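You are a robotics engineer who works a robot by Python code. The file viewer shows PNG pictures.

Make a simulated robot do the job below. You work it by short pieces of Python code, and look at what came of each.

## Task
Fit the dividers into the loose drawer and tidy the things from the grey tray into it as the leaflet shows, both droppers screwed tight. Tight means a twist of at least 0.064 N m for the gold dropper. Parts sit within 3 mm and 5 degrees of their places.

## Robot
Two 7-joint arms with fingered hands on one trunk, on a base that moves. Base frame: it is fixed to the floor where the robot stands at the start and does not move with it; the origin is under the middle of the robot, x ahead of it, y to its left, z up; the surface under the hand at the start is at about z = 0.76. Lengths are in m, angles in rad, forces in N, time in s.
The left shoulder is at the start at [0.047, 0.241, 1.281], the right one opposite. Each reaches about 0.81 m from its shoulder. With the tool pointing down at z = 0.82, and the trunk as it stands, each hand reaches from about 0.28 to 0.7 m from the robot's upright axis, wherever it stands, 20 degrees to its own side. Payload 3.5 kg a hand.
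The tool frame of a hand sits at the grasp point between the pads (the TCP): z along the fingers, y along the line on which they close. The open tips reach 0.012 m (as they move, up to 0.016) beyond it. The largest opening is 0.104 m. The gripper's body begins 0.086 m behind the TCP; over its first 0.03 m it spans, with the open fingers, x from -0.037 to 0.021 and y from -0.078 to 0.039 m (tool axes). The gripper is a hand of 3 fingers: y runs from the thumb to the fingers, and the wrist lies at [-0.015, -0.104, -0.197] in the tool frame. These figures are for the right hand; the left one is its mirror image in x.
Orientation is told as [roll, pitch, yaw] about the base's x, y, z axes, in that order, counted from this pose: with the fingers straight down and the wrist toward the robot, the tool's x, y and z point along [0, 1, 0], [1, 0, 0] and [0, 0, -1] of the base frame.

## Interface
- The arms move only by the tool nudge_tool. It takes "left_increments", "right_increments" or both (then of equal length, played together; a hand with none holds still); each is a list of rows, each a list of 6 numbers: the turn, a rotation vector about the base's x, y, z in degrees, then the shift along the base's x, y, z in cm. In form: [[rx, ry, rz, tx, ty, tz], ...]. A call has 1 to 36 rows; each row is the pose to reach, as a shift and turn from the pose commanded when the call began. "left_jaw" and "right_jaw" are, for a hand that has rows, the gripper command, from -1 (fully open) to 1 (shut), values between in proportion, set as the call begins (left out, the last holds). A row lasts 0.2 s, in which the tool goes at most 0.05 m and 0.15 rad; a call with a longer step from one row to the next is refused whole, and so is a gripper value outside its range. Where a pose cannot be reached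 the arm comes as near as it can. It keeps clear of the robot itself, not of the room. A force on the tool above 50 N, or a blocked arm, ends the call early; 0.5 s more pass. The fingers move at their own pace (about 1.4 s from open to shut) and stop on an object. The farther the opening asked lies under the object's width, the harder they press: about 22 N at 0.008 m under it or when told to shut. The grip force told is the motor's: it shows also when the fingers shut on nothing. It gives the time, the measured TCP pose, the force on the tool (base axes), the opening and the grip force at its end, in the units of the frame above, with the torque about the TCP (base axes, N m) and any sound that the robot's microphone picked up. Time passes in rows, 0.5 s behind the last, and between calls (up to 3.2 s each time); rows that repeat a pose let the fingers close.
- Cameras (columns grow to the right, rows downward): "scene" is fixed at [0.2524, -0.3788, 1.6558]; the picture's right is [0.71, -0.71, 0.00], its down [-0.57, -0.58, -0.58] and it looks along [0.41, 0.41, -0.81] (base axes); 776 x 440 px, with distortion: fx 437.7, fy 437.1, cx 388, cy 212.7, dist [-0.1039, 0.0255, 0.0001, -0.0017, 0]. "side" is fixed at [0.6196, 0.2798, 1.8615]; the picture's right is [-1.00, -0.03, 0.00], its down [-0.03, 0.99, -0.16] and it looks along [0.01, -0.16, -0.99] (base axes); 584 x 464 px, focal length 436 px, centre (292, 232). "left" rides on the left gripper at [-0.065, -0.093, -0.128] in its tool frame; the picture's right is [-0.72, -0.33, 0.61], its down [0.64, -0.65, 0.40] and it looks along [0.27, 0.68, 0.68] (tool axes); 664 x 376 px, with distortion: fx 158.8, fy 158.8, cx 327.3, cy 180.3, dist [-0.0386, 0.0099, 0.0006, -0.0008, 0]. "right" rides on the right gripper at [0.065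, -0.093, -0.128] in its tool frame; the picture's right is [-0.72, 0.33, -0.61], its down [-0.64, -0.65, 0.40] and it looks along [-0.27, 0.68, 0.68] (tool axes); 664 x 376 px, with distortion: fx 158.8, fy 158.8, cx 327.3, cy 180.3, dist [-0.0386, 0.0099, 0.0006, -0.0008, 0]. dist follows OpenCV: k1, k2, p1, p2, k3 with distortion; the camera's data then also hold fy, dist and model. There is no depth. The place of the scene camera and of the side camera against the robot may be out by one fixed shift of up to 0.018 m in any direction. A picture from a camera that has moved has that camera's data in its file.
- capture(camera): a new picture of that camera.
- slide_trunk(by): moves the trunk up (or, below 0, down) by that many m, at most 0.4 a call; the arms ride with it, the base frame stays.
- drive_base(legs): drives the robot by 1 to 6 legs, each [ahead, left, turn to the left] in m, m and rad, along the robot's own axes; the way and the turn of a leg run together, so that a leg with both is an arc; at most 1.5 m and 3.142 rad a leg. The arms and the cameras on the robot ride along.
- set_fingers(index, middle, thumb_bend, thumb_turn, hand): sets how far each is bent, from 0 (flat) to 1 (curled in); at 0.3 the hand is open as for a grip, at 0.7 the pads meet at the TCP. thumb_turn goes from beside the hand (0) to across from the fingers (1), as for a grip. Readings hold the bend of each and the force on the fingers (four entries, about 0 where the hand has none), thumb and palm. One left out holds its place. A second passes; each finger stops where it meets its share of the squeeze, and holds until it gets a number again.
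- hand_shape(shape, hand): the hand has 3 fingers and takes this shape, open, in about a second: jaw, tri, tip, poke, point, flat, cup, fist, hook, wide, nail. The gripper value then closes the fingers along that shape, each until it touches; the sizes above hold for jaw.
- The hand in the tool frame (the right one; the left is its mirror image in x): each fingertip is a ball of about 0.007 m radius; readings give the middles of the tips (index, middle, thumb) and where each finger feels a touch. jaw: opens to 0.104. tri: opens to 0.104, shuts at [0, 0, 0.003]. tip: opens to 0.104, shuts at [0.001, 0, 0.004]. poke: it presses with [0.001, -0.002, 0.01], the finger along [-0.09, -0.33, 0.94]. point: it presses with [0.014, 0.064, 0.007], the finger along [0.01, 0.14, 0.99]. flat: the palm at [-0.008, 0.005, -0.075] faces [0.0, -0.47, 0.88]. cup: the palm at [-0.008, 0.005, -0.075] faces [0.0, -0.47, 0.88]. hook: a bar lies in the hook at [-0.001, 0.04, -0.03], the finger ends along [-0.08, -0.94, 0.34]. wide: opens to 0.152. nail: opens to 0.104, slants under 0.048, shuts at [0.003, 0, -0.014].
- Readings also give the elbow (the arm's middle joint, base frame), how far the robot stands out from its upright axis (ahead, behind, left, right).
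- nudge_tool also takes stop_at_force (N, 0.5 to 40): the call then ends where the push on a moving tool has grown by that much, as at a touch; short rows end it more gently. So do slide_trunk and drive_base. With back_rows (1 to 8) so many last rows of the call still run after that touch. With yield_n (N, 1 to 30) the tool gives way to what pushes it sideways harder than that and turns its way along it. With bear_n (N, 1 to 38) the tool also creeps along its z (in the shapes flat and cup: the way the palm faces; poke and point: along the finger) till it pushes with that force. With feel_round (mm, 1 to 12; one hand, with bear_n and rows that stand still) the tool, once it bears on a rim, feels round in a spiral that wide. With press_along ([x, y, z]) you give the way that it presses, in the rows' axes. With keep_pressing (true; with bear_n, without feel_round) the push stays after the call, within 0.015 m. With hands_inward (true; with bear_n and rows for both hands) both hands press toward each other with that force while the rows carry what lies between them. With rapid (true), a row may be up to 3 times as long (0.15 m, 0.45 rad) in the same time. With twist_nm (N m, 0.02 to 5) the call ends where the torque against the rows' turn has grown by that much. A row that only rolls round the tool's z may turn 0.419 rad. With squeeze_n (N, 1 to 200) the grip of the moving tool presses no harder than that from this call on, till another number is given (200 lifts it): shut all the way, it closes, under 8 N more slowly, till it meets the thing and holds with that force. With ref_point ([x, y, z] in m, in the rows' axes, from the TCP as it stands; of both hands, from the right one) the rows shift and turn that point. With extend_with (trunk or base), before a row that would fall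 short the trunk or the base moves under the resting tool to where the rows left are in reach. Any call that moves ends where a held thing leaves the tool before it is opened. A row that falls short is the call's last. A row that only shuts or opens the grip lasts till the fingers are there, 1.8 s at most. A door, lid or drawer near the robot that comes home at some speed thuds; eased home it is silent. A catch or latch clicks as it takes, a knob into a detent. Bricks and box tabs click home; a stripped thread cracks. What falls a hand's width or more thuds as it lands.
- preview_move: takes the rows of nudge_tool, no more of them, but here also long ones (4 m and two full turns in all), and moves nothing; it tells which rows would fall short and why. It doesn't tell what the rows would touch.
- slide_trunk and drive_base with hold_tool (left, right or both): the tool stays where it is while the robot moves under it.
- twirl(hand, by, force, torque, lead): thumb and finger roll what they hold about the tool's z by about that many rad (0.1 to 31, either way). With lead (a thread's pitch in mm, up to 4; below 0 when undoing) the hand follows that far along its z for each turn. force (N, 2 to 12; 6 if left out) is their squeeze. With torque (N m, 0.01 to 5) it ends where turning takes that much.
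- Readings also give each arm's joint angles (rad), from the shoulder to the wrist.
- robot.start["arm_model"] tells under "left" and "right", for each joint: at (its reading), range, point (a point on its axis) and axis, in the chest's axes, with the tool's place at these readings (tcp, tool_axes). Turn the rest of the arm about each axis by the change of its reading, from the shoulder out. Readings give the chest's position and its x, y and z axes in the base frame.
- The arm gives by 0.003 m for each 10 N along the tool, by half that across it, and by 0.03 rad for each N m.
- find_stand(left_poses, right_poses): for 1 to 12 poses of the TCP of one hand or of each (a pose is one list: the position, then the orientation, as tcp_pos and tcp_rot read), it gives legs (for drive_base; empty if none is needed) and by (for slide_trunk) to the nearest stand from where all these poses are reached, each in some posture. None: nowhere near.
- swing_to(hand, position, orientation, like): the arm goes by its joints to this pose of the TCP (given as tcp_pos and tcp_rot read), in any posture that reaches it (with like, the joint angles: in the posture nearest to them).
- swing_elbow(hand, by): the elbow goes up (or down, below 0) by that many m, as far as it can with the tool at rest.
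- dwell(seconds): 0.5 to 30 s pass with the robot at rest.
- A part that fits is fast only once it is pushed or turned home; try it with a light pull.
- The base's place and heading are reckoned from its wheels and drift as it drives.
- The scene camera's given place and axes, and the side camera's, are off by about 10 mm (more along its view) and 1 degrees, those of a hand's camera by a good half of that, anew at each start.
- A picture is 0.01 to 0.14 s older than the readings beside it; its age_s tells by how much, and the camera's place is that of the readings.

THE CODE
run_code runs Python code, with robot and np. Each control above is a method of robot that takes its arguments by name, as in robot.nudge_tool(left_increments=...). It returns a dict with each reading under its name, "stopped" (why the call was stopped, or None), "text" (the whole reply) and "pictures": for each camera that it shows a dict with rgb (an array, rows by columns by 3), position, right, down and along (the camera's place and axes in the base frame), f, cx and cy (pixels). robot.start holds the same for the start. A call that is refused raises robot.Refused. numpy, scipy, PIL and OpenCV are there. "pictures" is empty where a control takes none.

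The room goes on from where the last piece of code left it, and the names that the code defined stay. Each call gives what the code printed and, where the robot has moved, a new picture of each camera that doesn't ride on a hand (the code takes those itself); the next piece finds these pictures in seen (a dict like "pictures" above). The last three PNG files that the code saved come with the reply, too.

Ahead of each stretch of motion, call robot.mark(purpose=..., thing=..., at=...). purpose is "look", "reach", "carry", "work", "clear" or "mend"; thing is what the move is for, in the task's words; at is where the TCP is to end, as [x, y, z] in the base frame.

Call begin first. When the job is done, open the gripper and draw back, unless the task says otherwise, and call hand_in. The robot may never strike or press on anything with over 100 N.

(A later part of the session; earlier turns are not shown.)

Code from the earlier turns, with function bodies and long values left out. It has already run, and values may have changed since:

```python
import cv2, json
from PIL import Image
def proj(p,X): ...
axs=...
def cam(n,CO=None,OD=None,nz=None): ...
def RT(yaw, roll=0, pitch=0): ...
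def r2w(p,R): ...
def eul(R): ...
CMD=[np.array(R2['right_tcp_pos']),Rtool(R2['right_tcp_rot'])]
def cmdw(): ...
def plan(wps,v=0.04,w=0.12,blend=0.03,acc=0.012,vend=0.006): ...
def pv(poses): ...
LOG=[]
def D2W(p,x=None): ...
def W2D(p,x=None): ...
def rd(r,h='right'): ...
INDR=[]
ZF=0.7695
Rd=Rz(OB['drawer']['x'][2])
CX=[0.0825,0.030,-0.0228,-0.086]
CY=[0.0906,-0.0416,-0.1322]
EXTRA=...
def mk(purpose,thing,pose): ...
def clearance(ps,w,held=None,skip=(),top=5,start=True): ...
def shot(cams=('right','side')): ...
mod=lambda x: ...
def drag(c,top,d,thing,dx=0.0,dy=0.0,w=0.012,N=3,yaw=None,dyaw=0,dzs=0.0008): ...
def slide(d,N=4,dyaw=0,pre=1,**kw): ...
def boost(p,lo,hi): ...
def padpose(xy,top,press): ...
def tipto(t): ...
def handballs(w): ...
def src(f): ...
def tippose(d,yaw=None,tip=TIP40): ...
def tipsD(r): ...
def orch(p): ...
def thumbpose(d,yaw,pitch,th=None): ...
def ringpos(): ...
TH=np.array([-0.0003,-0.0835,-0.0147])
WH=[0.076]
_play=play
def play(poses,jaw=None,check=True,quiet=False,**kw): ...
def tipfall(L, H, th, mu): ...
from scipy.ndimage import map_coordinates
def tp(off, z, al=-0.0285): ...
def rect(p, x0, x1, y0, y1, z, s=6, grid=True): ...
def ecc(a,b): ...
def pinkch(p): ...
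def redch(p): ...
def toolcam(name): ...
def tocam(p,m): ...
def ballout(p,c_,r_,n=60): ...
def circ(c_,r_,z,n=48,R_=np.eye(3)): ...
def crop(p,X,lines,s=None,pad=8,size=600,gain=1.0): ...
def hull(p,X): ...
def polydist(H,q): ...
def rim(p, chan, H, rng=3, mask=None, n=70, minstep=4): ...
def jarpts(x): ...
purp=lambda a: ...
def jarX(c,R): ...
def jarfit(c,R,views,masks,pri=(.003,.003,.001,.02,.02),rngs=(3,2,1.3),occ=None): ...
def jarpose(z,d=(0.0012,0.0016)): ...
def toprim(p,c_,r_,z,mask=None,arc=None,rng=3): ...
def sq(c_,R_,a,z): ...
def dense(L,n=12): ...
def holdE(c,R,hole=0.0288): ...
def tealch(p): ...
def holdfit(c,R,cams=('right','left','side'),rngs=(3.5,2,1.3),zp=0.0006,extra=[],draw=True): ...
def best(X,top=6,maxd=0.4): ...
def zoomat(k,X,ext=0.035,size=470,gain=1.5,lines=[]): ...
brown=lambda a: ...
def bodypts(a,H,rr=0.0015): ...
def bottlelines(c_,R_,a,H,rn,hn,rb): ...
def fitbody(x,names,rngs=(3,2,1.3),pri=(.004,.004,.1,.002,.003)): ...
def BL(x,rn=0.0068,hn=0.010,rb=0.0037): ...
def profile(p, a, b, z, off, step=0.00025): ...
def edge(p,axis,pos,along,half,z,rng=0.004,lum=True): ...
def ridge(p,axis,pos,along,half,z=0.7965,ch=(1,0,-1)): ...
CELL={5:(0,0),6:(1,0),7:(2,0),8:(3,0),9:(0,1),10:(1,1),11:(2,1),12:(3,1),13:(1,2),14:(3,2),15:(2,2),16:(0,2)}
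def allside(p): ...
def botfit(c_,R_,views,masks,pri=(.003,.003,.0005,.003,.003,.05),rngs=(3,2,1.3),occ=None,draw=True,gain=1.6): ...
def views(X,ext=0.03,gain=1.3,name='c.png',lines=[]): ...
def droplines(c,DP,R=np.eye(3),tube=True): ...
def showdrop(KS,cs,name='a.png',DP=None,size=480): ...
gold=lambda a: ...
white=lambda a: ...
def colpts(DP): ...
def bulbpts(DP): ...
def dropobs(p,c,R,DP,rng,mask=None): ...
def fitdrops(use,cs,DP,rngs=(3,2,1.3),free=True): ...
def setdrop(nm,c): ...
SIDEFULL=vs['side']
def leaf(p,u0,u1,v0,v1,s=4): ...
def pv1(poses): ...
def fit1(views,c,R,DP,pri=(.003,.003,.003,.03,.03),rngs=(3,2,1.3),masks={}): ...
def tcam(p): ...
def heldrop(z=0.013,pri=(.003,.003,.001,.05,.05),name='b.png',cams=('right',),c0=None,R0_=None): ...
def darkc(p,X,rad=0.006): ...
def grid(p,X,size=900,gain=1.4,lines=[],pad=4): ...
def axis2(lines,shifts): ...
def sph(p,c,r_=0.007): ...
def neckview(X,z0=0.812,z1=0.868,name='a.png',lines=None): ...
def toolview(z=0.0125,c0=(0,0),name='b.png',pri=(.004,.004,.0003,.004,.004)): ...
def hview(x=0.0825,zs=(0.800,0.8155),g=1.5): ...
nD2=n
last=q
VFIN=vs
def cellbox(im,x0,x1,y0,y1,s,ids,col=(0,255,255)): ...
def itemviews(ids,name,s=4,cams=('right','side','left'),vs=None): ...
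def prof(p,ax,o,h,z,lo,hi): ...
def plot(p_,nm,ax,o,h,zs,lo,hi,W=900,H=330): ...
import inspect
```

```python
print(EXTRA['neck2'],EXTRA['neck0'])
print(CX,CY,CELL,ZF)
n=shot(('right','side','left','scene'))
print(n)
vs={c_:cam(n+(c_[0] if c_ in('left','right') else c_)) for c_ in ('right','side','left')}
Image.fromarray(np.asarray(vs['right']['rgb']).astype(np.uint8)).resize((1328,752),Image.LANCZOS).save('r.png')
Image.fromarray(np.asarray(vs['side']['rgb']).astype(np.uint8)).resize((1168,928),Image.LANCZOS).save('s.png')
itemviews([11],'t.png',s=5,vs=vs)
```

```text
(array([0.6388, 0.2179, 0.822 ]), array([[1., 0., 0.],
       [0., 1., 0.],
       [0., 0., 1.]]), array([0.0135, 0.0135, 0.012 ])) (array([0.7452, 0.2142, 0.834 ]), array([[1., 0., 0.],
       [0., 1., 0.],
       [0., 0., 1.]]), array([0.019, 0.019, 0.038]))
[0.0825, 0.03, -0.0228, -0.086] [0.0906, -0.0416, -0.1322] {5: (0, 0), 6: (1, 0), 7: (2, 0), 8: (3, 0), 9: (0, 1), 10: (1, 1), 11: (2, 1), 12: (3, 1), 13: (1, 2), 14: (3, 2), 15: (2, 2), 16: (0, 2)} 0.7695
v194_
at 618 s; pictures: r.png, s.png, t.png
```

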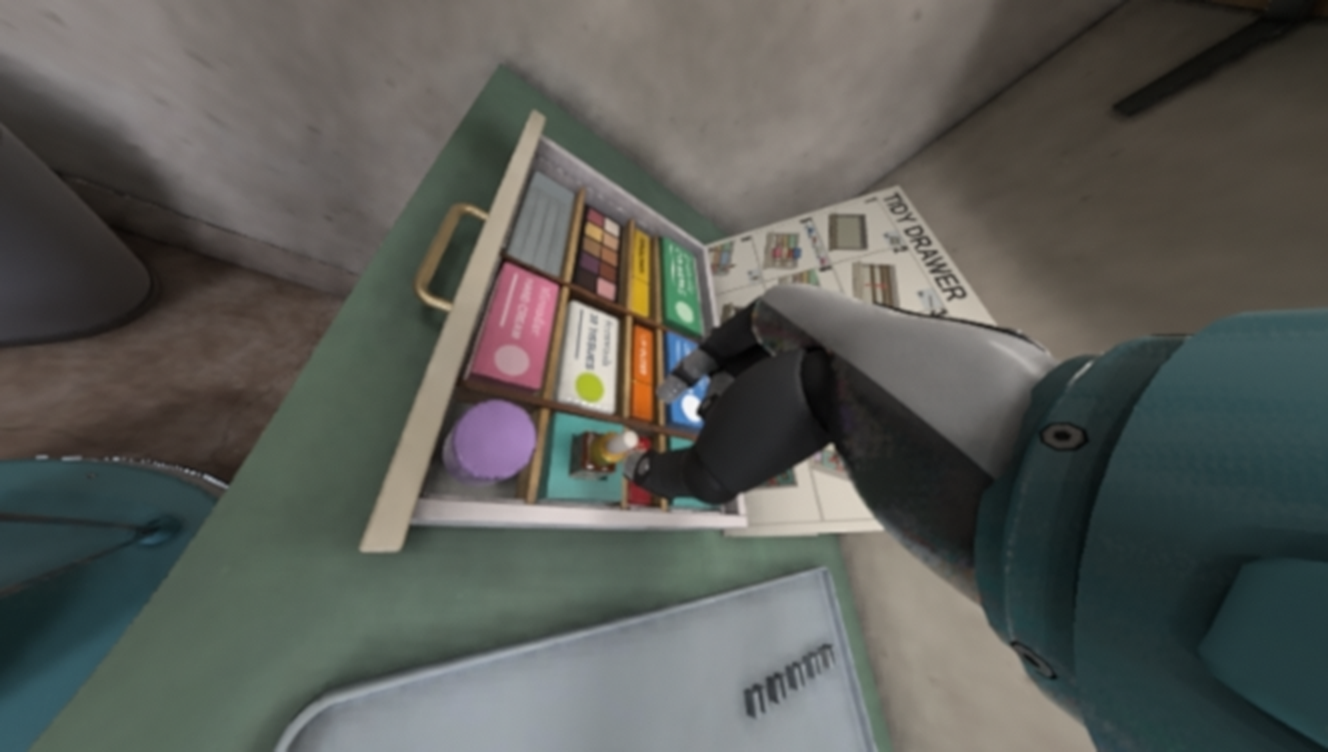

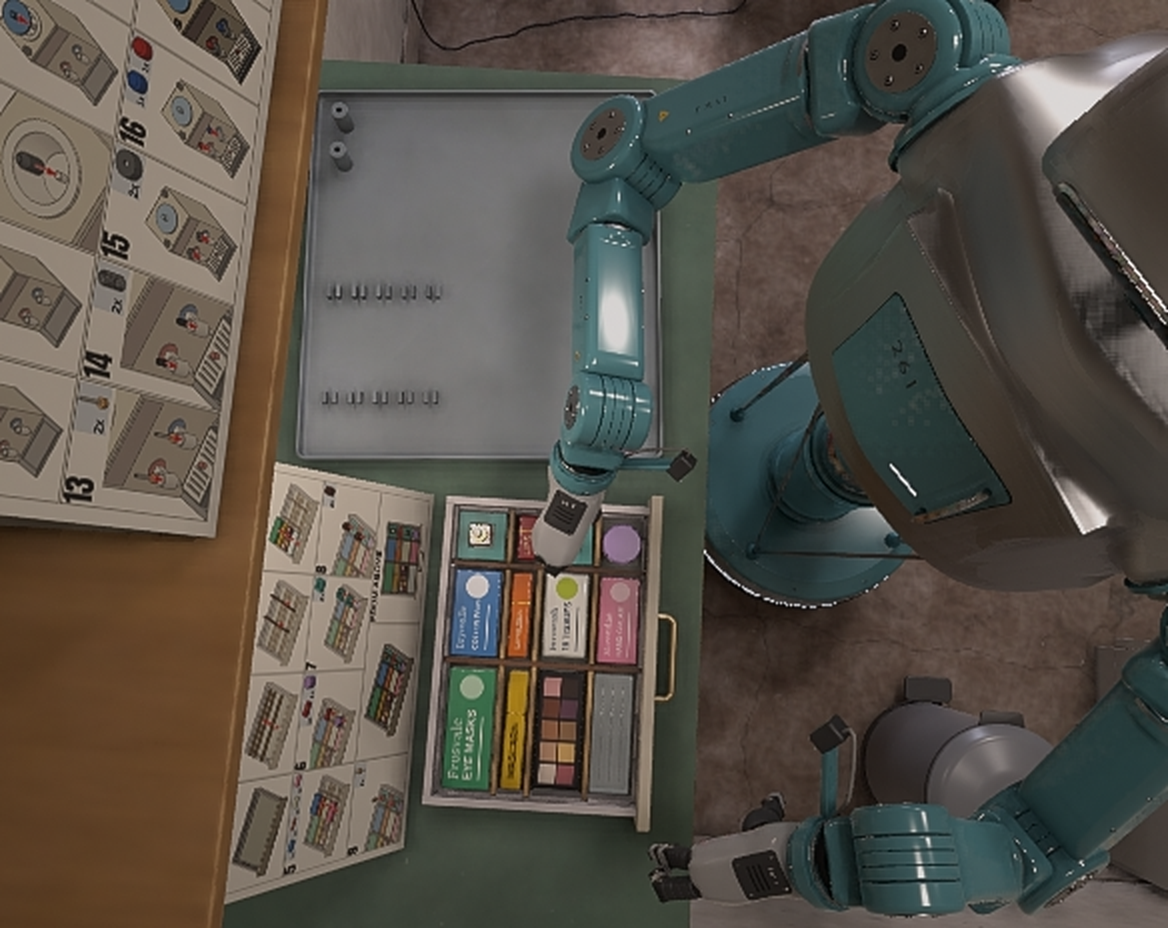

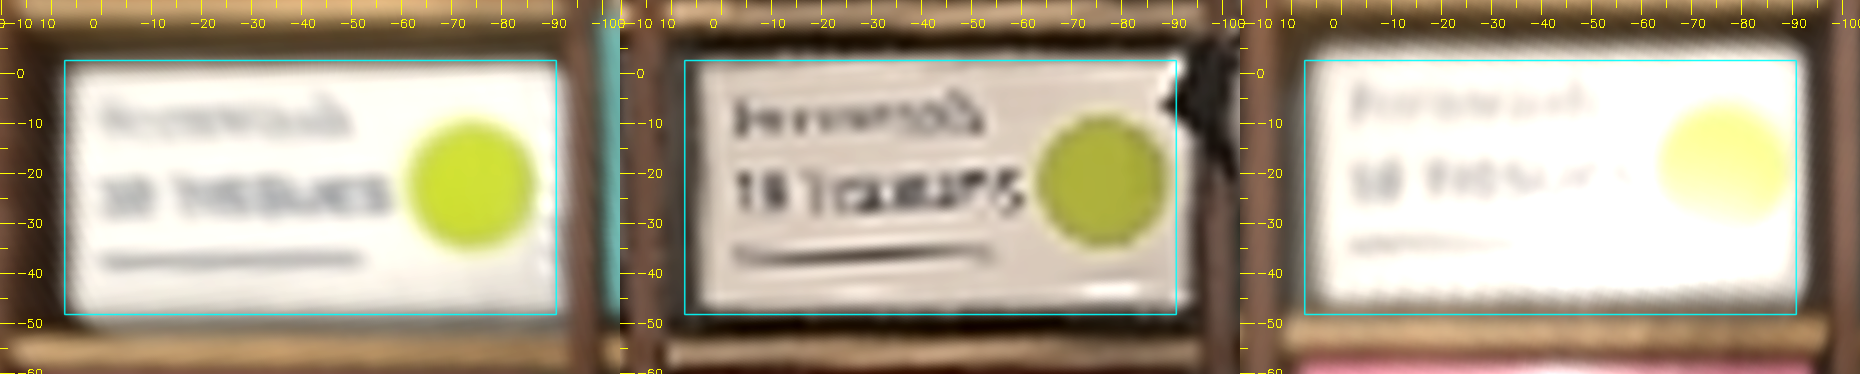

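```python
import types
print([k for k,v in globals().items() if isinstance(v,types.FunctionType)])
print('TH',TH)
EXTRA['neck2']=(np.array([0.6392,0.2178,0.834]),np.eye(3),np.array([0.019,0.019,0.038]))
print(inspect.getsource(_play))
print(last['text'] if isinstance(last,dict) else last)
```

```text
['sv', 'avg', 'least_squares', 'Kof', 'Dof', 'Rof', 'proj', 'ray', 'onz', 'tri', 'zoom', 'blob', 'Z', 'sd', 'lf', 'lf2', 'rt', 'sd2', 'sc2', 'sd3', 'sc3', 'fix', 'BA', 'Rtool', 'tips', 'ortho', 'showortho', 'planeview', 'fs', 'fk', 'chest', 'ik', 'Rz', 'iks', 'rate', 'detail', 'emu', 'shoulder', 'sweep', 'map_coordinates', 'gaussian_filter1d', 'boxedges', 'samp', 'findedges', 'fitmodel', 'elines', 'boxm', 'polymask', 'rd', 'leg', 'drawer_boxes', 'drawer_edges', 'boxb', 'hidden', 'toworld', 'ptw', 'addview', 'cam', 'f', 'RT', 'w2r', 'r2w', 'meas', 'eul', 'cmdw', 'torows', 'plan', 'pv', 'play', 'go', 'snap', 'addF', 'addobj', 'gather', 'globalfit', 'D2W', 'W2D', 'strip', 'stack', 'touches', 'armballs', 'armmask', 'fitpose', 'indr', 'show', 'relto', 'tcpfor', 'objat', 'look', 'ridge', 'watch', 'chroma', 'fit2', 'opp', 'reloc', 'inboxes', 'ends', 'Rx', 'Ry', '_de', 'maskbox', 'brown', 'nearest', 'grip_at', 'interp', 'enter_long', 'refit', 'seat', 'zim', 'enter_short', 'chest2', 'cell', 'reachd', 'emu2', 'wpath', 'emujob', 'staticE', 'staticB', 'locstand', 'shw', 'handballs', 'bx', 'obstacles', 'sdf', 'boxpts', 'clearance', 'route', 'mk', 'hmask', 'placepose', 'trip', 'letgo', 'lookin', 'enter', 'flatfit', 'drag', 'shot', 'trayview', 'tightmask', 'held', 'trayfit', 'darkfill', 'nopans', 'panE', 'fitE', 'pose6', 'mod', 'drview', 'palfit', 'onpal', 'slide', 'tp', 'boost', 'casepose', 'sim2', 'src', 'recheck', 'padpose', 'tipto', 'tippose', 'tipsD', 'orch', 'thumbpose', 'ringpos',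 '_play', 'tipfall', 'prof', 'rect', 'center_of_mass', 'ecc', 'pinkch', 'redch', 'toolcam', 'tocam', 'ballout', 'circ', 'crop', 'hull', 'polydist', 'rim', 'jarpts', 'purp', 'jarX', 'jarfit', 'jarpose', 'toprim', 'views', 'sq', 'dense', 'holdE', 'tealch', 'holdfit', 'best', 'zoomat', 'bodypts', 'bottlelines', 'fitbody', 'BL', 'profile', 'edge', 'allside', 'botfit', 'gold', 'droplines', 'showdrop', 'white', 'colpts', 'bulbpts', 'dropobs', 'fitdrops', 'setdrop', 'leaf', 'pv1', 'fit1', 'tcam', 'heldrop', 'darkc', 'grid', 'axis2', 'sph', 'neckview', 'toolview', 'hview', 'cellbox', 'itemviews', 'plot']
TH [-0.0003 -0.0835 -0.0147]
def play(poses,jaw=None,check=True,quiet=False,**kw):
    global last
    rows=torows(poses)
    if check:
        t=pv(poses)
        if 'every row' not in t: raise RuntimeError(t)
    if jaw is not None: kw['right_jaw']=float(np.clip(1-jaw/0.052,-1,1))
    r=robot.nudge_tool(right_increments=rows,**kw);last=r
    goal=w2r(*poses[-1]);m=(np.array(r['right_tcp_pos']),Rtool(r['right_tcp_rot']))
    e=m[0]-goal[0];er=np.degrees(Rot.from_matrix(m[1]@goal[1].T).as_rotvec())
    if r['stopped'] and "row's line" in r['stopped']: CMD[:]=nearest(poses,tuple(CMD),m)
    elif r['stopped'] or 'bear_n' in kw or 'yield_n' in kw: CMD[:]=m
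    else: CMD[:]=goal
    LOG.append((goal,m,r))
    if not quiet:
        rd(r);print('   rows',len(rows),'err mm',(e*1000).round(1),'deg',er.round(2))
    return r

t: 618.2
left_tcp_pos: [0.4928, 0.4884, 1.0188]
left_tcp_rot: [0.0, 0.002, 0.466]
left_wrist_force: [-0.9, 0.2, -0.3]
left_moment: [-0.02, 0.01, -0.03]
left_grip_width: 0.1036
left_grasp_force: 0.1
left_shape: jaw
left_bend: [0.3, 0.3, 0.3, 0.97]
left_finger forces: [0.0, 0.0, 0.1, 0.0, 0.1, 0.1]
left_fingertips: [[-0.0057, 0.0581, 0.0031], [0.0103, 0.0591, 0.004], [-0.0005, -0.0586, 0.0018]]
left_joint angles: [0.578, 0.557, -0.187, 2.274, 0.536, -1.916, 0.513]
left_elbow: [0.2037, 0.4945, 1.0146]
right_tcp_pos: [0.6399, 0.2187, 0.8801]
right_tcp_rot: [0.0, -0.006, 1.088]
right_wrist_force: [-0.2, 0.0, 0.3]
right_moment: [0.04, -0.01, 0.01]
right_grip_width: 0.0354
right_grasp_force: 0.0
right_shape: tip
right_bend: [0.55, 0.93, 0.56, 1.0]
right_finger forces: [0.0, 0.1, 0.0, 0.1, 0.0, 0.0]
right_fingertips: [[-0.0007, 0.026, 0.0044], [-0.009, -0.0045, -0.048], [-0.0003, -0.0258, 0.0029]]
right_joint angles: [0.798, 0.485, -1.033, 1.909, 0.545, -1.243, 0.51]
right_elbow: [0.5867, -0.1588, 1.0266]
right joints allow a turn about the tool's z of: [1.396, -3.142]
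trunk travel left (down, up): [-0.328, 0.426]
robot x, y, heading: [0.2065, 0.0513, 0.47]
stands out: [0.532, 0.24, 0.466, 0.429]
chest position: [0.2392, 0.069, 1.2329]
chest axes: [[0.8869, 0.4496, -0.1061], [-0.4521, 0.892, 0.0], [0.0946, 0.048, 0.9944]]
at 618 s; pictures: none, as the robot has not moved
```

```python
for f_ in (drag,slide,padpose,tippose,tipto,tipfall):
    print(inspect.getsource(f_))
# earlier thumb slides in the log
for i,(g,m,r) in enumerate(LOG):
    if r.get('right_shape')=='wide': print(i,r['t'],(W2D(r2w(*m)[0])*1000).round(1),np.round(eul(r2w(*m)[1]),1),r['right_grip_width'],r['right_wrist_force'],r['right_finger forces'],np.round(r['right_fingertips'][2],4),r['stopped'])
```

```text
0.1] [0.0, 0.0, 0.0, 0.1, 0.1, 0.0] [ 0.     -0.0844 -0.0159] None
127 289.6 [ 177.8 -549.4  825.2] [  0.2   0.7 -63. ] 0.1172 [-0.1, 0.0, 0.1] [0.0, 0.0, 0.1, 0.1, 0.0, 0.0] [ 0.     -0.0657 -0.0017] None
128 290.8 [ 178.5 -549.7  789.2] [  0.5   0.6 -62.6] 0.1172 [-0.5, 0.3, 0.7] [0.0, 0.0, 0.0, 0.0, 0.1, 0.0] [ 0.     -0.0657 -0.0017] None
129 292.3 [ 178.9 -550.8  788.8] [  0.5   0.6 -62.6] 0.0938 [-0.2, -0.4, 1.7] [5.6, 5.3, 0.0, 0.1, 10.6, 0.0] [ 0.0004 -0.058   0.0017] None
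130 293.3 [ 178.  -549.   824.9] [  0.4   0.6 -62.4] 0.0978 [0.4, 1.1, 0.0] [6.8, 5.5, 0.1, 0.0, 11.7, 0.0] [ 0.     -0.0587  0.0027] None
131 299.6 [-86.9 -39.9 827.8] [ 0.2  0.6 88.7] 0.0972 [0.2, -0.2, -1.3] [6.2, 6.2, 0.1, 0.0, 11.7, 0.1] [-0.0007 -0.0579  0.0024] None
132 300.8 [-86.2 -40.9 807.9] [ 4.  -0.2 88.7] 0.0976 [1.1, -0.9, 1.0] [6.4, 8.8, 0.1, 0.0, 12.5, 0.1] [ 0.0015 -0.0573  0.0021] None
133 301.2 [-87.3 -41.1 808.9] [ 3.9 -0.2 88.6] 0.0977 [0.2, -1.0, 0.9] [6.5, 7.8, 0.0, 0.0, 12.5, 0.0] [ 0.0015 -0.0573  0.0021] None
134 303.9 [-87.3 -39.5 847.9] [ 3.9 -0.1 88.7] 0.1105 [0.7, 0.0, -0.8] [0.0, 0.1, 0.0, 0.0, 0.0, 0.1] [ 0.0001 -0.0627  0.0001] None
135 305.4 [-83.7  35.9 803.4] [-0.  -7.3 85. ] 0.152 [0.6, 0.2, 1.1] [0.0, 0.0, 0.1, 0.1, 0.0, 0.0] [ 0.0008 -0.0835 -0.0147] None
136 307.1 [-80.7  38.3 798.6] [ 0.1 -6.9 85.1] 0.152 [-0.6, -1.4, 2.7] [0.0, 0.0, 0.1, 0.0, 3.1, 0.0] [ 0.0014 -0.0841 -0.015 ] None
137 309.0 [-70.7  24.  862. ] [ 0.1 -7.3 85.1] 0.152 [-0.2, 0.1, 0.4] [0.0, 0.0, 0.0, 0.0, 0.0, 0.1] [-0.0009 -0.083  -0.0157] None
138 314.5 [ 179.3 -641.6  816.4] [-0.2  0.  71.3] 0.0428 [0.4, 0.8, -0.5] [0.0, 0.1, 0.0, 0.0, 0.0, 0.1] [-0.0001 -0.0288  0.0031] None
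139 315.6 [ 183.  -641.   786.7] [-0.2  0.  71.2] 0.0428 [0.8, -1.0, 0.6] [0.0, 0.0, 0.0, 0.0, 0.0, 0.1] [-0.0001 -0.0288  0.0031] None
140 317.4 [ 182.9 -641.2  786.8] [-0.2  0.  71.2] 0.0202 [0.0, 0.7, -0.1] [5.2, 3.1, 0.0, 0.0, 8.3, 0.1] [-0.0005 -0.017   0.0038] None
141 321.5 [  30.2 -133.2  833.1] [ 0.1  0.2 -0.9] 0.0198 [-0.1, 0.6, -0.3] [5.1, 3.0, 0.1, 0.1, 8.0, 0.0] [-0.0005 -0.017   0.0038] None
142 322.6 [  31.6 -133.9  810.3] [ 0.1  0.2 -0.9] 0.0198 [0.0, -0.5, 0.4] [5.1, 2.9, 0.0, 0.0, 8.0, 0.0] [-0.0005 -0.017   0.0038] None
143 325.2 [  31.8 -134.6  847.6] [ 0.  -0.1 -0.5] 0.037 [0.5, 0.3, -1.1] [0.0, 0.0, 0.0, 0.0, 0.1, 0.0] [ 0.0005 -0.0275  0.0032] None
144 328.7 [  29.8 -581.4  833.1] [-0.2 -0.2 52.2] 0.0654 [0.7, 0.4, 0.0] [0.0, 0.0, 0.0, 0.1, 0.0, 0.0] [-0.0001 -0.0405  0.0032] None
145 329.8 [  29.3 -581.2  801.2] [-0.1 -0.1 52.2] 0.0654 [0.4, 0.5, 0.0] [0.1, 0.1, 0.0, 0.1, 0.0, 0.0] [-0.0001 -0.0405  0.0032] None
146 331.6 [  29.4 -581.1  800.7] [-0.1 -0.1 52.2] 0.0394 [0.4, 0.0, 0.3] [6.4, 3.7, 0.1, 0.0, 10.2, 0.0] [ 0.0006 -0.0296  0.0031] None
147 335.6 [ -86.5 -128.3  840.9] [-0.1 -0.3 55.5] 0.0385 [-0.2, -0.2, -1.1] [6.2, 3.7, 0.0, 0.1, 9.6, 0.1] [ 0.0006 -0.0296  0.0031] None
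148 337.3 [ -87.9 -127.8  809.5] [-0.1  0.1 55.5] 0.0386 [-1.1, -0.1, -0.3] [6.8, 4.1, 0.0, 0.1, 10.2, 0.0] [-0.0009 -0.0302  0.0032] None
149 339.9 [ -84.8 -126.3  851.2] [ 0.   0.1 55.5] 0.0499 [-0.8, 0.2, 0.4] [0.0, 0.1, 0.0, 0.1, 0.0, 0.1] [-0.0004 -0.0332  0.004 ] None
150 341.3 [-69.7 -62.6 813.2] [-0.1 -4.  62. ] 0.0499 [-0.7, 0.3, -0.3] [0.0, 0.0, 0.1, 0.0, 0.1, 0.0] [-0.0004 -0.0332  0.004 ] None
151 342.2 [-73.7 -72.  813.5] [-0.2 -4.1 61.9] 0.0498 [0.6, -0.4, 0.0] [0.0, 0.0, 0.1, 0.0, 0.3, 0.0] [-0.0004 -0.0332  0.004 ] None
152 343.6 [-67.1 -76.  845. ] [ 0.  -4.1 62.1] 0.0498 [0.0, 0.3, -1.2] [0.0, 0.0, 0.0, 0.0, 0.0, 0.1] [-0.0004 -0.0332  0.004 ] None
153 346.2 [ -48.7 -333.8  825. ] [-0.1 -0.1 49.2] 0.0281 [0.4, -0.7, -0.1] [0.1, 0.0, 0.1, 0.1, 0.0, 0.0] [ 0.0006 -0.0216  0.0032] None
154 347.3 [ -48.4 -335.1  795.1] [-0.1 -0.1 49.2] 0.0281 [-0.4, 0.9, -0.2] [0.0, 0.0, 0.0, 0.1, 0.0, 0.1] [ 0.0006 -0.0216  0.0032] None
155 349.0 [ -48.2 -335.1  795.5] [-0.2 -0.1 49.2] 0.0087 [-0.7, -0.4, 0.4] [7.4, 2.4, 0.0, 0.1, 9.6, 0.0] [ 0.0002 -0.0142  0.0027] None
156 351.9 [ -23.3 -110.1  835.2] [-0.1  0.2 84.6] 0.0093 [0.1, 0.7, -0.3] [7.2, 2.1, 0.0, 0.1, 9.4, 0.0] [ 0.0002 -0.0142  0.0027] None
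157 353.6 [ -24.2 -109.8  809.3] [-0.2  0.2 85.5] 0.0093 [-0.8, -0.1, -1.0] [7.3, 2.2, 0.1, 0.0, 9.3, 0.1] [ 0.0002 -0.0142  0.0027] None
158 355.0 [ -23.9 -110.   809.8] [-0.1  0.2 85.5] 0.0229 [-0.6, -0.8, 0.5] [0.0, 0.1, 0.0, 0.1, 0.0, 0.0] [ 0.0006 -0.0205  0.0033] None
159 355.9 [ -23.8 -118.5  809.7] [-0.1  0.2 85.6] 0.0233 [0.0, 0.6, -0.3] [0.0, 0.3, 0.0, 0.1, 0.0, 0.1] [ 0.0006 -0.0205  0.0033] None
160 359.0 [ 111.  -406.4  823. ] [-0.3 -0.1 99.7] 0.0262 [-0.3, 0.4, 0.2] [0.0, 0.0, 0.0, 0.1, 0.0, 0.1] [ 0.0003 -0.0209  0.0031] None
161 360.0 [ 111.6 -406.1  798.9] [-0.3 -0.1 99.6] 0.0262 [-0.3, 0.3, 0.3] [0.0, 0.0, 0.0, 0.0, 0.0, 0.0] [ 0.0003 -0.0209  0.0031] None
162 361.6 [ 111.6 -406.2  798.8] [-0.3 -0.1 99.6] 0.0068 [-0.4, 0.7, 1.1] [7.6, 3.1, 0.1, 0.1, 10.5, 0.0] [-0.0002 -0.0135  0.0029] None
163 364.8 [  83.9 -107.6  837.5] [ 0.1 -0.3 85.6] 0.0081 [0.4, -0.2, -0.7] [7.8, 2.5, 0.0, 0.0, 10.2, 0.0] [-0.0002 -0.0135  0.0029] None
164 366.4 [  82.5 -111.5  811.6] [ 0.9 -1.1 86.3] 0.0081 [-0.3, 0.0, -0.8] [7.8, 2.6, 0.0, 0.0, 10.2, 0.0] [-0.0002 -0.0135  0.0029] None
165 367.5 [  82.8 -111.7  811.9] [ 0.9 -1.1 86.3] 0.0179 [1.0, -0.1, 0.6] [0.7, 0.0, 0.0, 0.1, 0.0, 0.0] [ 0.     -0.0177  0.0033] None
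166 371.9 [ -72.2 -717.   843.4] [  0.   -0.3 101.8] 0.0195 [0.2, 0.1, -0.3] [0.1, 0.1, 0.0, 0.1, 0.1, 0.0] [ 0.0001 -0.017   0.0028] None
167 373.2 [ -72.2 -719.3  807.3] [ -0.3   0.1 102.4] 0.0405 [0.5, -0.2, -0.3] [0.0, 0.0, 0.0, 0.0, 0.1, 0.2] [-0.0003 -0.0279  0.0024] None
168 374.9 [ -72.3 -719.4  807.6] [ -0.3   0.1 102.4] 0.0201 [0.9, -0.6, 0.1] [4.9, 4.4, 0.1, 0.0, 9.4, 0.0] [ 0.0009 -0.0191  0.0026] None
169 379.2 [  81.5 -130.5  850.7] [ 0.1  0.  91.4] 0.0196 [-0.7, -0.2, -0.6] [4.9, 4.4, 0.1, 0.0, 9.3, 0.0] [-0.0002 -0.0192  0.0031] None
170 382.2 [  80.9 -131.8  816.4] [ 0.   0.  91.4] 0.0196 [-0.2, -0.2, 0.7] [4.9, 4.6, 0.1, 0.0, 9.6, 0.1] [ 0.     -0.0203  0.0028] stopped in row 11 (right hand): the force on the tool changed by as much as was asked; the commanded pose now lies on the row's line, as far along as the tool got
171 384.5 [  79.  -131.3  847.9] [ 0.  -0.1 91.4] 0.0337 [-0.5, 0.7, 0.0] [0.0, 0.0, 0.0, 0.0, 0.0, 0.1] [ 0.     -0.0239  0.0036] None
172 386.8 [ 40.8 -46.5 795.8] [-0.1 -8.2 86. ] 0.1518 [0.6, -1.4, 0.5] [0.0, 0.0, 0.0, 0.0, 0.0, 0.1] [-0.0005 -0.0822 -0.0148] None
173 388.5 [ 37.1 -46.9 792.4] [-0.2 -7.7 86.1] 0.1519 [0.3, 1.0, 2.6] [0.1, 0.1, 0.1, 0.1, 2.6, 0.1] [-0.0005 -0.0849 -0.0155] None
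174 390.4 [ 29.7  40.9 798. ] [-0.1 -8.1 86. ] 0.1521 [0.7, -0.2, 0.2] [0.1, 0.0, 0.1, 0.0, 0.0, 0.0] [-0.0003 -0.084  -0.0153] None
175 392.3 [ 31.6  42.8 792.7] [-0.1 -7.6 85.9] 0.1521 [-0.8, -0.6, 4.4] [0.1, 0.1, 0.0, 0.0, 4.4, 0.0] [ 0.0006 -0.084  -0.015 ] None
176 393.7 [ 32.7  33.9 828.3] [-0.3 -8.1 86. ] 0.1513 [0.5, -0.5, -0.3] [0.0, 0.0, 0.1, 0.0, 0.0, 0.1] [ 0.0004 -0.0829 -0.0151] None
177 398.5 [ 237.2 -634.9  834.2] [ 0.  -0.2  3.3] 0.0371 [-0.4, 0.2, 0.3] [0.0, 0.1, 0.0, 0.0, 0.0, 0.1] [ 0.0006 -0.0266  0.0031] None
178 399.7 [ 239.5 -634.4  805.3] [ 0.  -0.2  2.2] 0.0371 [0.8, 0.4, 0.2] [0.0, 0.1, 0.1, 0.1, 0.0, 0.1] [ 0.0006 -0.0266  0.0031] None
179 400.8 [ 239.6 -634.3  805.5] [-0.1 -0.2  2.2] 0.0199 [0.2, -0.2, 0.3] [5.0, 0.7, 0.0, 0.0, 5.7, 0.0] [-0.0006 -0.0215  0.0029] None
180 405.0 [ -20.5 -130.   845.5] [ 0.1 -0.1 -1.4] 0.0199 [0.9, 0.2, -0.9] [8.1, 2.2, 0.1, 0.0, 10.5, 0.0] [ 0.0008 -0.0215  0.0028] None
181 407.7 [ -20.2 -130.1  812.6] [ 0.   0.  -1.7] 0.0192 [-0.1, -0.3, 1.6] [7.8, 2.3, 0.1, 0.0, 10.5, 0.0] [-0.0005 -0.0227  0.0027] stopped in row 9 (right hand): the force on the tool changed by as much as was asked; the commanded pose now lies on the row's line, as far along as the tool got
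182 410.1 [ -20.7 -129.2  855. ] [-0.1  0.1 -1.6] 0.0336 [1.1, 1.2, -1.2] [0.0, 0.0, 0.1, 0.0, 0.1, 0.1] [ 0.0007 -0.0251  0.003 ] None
at 618 s; pictures: none, as the robot has not moved
```

```python
V0=vs
def dotpos(p,z=0.7912):
    im=rect(p,-0.045,0.0,-0.098,-0.05,z,s=8).astype(float)
    return im
g=thumbpose([-0.0223,-0.044,0.7915+0.0105],86,-8)
p0,Q0=cmdw()
mid=thumbpose([-0.0223,-0.075,0.888],86,-8)
up=thumbpose([-0.0223,-0.046,0.845],86,-8)
ps=plan([mid,up,g],v=0.04,w=0.12,blend=0.03,acc=0.012,vend=0.004)
print(len(ps),pv(ps))
print(np.array([np.r_[W2D(p+Q@TH)*1000,W2D(p)*1000,eul(Q)] for p,Q in ps]).round(1))
clearance(ps,0.152,top=8)
```

```text
9 every row is in reach
[[ -56.1 -196.4  892.5  -22.2 -119.8  879.1    0.    -0.9   64.5]
 [ -50.3 -175.7  891.7  -21.6  -96.8  880.2    0.2   -2.2   68.3]
 [ -41.5 -144.   890.5  -20.7  -62.2  881.8    0.3   -4.1   74.1]
 [ -31.3 -107.7  889.2  -19.7  -23.9  883.5    0.3   -6.2   80.4]
 [ -22.7  -71.4  880.4  -18.8   13.3  877.4    0.    -7.9   85.7]
 [ -22.3  -49.7  848.1  -18.8   34.9  845.2    0.    -8.    86. ]
 [ -22.3  -44.9  821.5  -18.8   39.8  818.5    0.    -8.    86. ]
 [ -22.3  -44.2  805.9  -18.8   40.5  803.     0.    -8.    86. ]
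 [ -22.3  -44.   802.   -18.8   40.7  799.1    0.    -8.    86. ]]
  clearance [('hand/in11', -14.5, 9), ('hand/in1', 8.1, 9), ('hand/neck2', 9.0, 4), ('hand/in7', 13.4, 9), ('hand/in6', 20.2, 9), ('hand/in2', 22.5, 9), ('hand/wall6', 30.2, 9), ('hand/in12', 32.3, 9), ('hand/leaflet', 153.2, 1)]
at 618 s; pictures: scene, side
```

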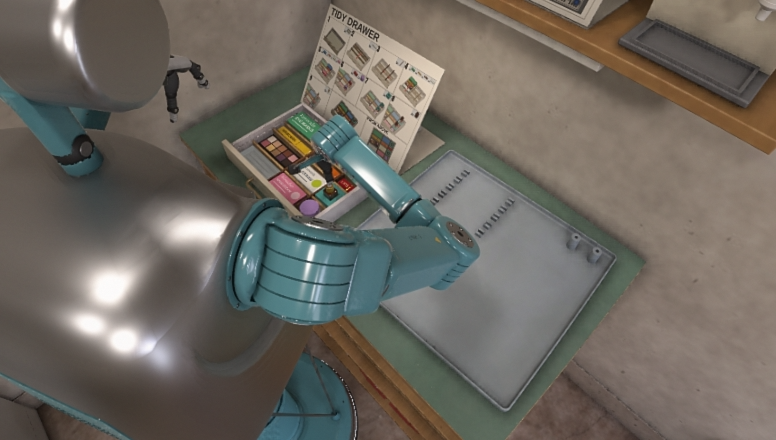

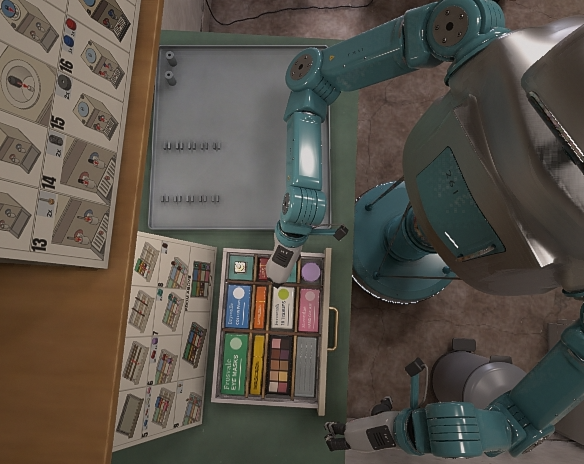

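```python
mk('reach','tissues',g)
r=robot.hand_shape(shape='wide',hand='right');last=r;WH[0]=0.076;rd(r);print(tipsD(r))
if not r['stopped']:
    r=play(ps,jaw=0.152);print(tipsD(r))
    n=shot(('right','side','left'));vs={c_:cam(n+(c_[0] if c_ in('left','right') else c_)) for c_ in ('right','side','left')}
    Image.fromarray(np.asarray(vs['right']['rgb']).astype(np.uint8)).resize((1328,752),Image.LANCZOS).save('r.png')
    itemviews([11],'t.png',s=5,vs=vs);V1=vs
```

```text
t 619.1 stop None | W [0.6408 0.218  0.8784] rot [ 0.   -0.23 62.5 ] F [-0.2, 0.4, 0.1]  M [-0.02, 0.02, -0.05] w 0.1484 g 0.0
   tips [[0.0059, 0.0797, -0.0121], [-0.0105, 0.0773, -0.0106], [0.0004, -0.0819, -0.0146]] ff [0.0, 0.1, 0.0, 0.0, 0.1, 0.0] touch [None, None, None]
   elbow [0.5878, -0.1573, 1.0279] q [0.798, 0.485, -1.031, 1.908, 0.545, -1.243, 0.508]
[[   8.5  -56.9  890.8]
 [  22.2  -66.3  889.3]
 [ -57.6 -204.5  892.7]]
t 621.4 stop None | W [0.6486 0.3888 0.8001] rot [ 0.11 -7.91 85.76] F [-0.3, -0.3, 0.6]  M [0.04, 0.01, 0.0] w 0.1519 g 0.1
   tips [[0.0056, 0.0825, -0.0143], [-0.0113, 0.0825, -0.0133], [-0.0001, -0.0842, -0.0151]] ff [0.1, 0.0, 0.0, 0.1, 0.0, 0.1] touch [None, None, None]
   elbow [0.564, 0.0054, 1.0498] q [0.99, -0.028, -1.19, 0.869, 1.042, -0.632, -0.326]
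   rows 9 err mm [ 1.1 -0.8  1. ] deg [-0.08  0.12 -0.22]
[[-19.3 119.8 825.6]
 [ -2.4 119.1 824.6]
 [-21.7 -45.5 803.5]]
at 621 s; pictures: scene, side, r.png, t.png
```

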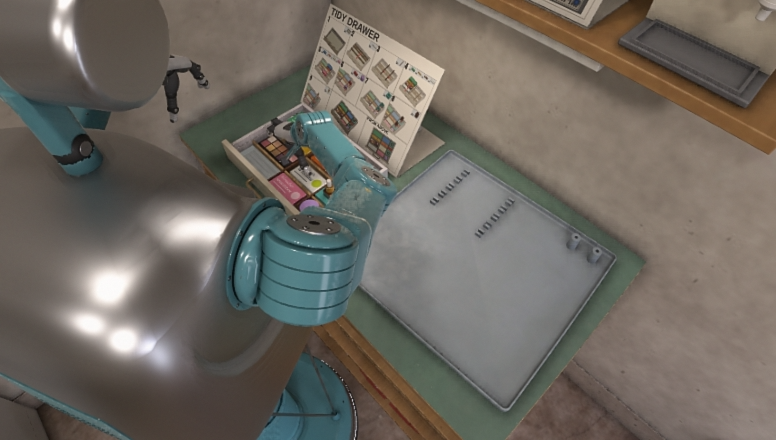

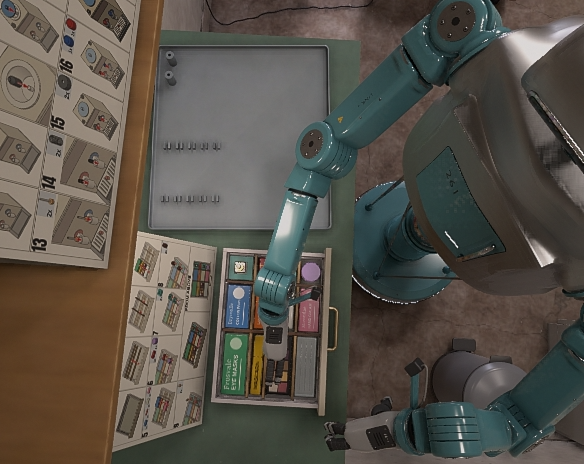

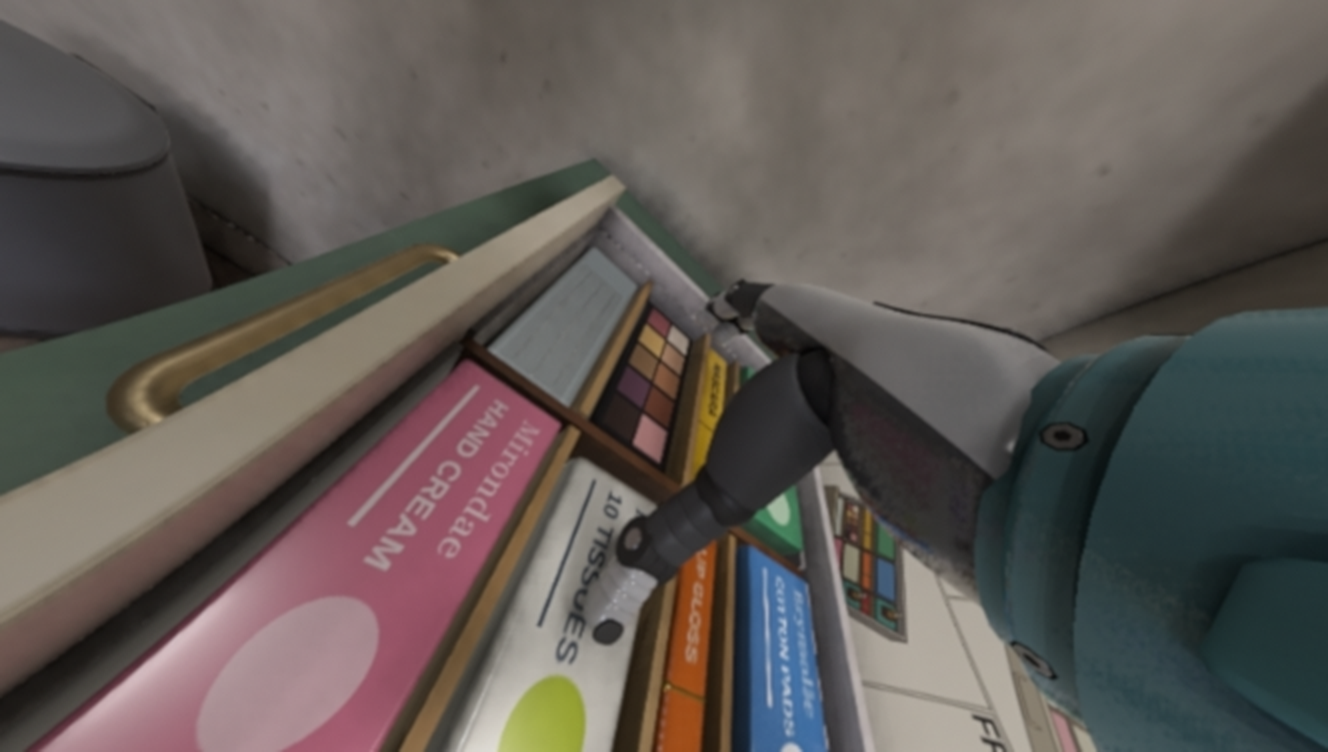

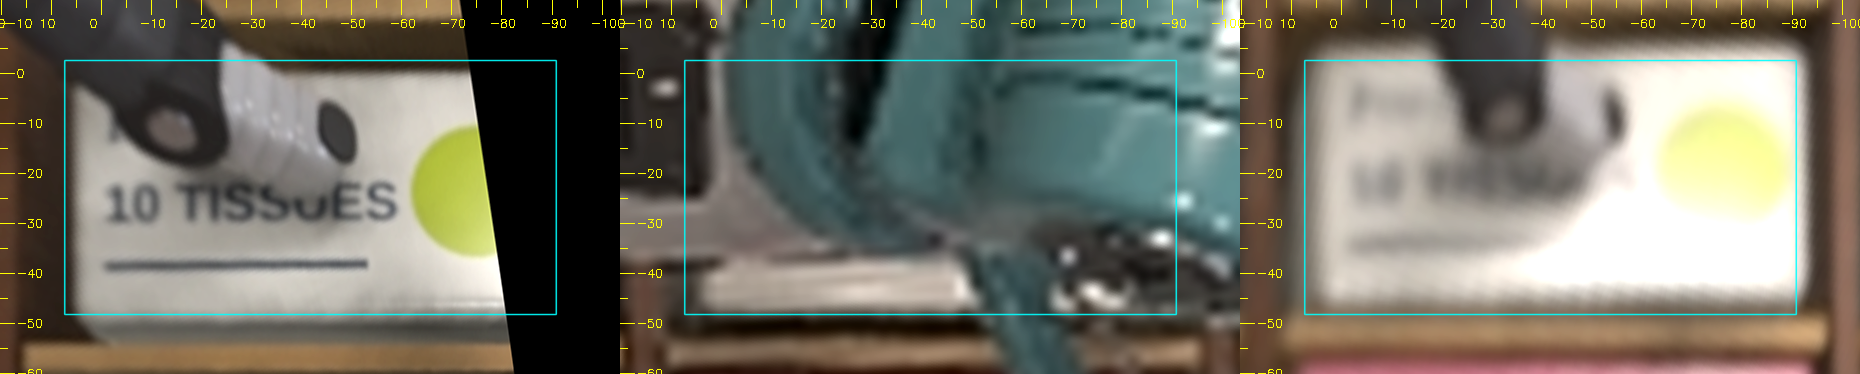

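```python
p2,Q2=cmdw();dd=Rd@np.array([-0.0002,0.0028,0])
mk('work','tissues',(p2+dd+[0,0,-0.005],Q2))
r=play([(p2,Q2)]*3+[(p2+dd*s,Q2) for s in (0.35,0.75,1,1)],bear_n=3,press_along=[0,0,-1]);print(tipsD(r))
n=shot(('right','side','left'));vs={c_:cam(n+(c_[0] if c_ in('left','right') else c_)) for c_ in ('right','side','left')}
itemviews([11],'t.png',s=5,vs=vs);V2=vs
def shift(a,b,box):
    A=rect(a,*box,0.7912,s=8,grid=False).astype(np.float32);B=rect(b,*box,0.7912,s=8,grid=False).astype(np.float32)
    A=A[...,2]-A[...,2].mean();B=B[...,2]-B[...,2].mean();m=40
    R_=cv2.matchTemplate(B,A[m:-m,m:-m],cv2.TM_CCOEFF_NORMED);_,mx,_,loc=cv2.minMaxLoc(R_)
    return -(loc[1]-m)/8,-(loc[0]-m)/8,round(mx,3)
print('left dot',shift(V1['left'],V2['left'],(-0.042,0.004,-0.096,-0.056)))
```

```text
t 623.1 stop None | W [0.6472 0.3922 0.7943] rot [ 0.   -7.56 85.71] F [0.4, -0.5, 2.7]  M [-0.22, -0.03, 0.02] w 0.1519 g 0.0
   tips [[0.0056, 0.0825, -0.0143], [-0.0113, 0.0825, -0.0133], [-0.0001, -0.0842, -0.0151]] ff [0.0, 0.0, 0.0, 0.1, 2.8, 0.0] touch [None, None, [0.0003, -0.0853, -0.0089]]
   elbow [0.5556, 0.0082, 1.052] q [0.991, -0.058, -1.187, 0.812, 1.061, -0.618, -0.365]
   rows 7 err mm [-0.2 -0.2 -4.8] deg [-0.44  0.03 -0.29]
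[[-20.7 123.3 819.3]
 [ -3.8 122.6 818.3]
 [-23.3 -42.1 798.2]]
left dot (0.125, 2.125, 0.996)
at 623 s; pictures: scene, side, t.png
```

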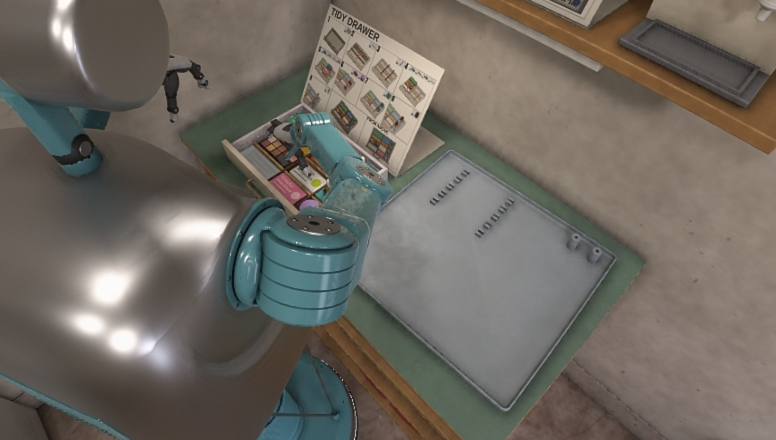

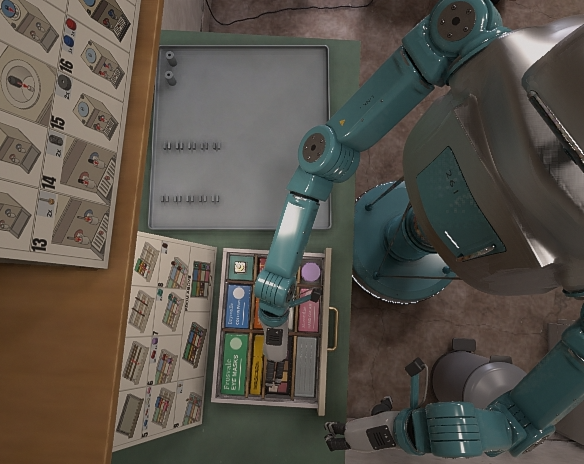

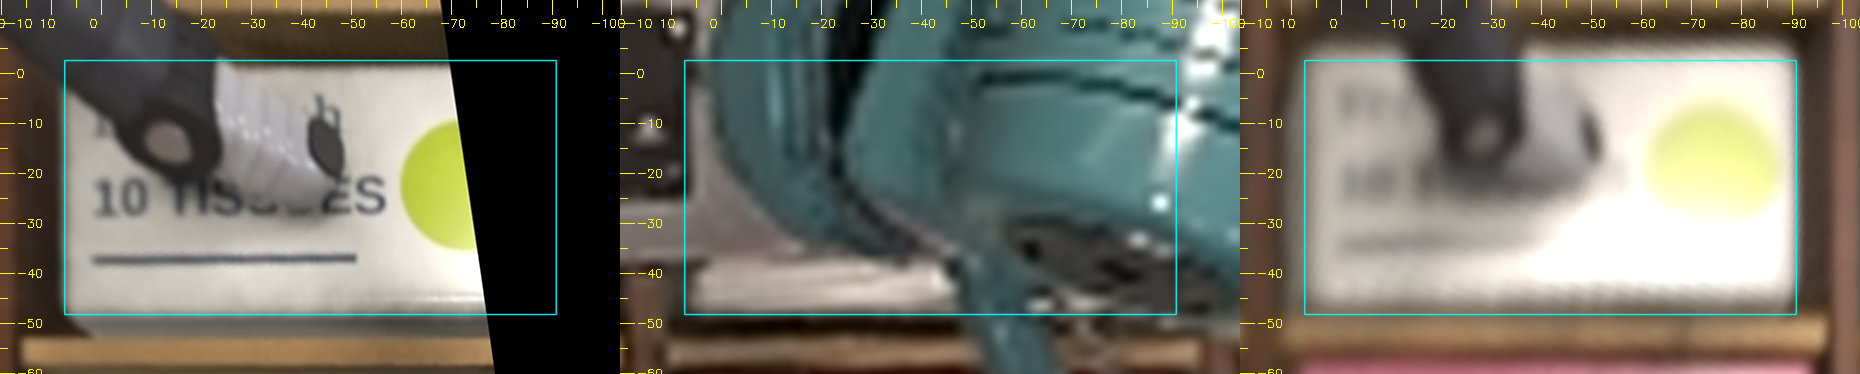

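```python
pc=cmdw()[0].copy();pc[:2]=(p2+dd)[:2]*0.5+pc[:2]*0.5
CMDsave=list(CMD)
end=(np.array([0.60,0.03,0.99]),RT(40,0,0))
pm,Qm=cmdw()
ps=plan([(pm+[0,0,0.05],Qm),(pm+[0,-0.03,0.135],RT(82,0,-5)),end],v=0.042,w=0.13,blend=0.035,acc=0.008,vend=0.008)
print(len(ps),pv(ps))
print(np.array([np.r_[W2D(p+Q@TH)*1000,W2D(p)*1000,eul(Q)] for p,Q in ps]).round(1))
clearance(ps[2:],0.152,top=8,start=False)
```

```text
16 right hand would fall short: row 13, 14, 15, 16 (row 13: joint 4 at its end (1 is at the shoulder); short by 0.014 m and 0.035 rad; the last pose is in reach with the trunk moved by 0.1 m; with extend_with the robot looks for a place from which the rows are in reach)
[[ -23.1  -41.4  805.6  -19.1   43.3  802.1    0.    -7.6   85.7]
 [ -23.1  -41.4  821.1  -19.1   43.2  817.6    0.    -7.6   85.7]
 [ -23.3  -42.6  844.5  -19.1   42.   840.8    0.    -7.5   85.6]
 [ -24.5  -50.5  875.4  -18.9   34.   870.7    0.    -6.8   84.6]
 [ -26.6  -63.2  913.6  -18.6   21.   907.2    0.    -5.7   83. ]
 [ -34.   -90.8  940.7  -20.8   -7.4  932.9    0.1   -4.7   79.4]
 [ -45.8 -129.   949.   -25.5  -47.2  940.3    0.3   -4.1   74.4]
 [ -57.5 -166.6  957.1  -30.1  -87.   947.6    0.4   -3.5   69.3]
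 [ -69.  -203.6  965.2  -34.8 -126.7  954.8    0.5   -2.9   64.3]
 [ -80.2 -240.   973.4  -39.4 -166.5  962.     0.5   -2.3   59.3]
 [ -91.  -275.9  981.5  -44.1 -206.3  969.3    0.4   -1.7   54.3]
 [-101.  -309.5  989.3  -48.5 -244.2  976.2    0.3   -1.1   49.5]
 [-108.7 -336.1  995.4  -52.1 -274.5  981.7    0.2   -0.7   45.7]
 [-114.4 -355.8 1000.1  -54.8 -297.2  985.9    0.1   -0.3   42.9]
 [-118.  -368.9 1003.2  -56.5 -312.4  988.6    0.    -0.1   41. ]
 [-119.8 -375.4 1004.7  -57.4 -320.   990.     0.     0.    40. ]]
  clearance [('hand/in11', 32.7, 1), ('hand/in2', 38.3, 1), ('hand/in1', 39.8, 1), ('hand/in12', 44.7, 1), ('hand/wall2', 47.8, 1), ('hand/in10', 53.3, 1), ('hand/wall6', 57.9, 1), ('hand/in6', 60.2, 1), ('hand/leaflet', 170.0, 1)]
at 623 s; pictures: scene, side
```

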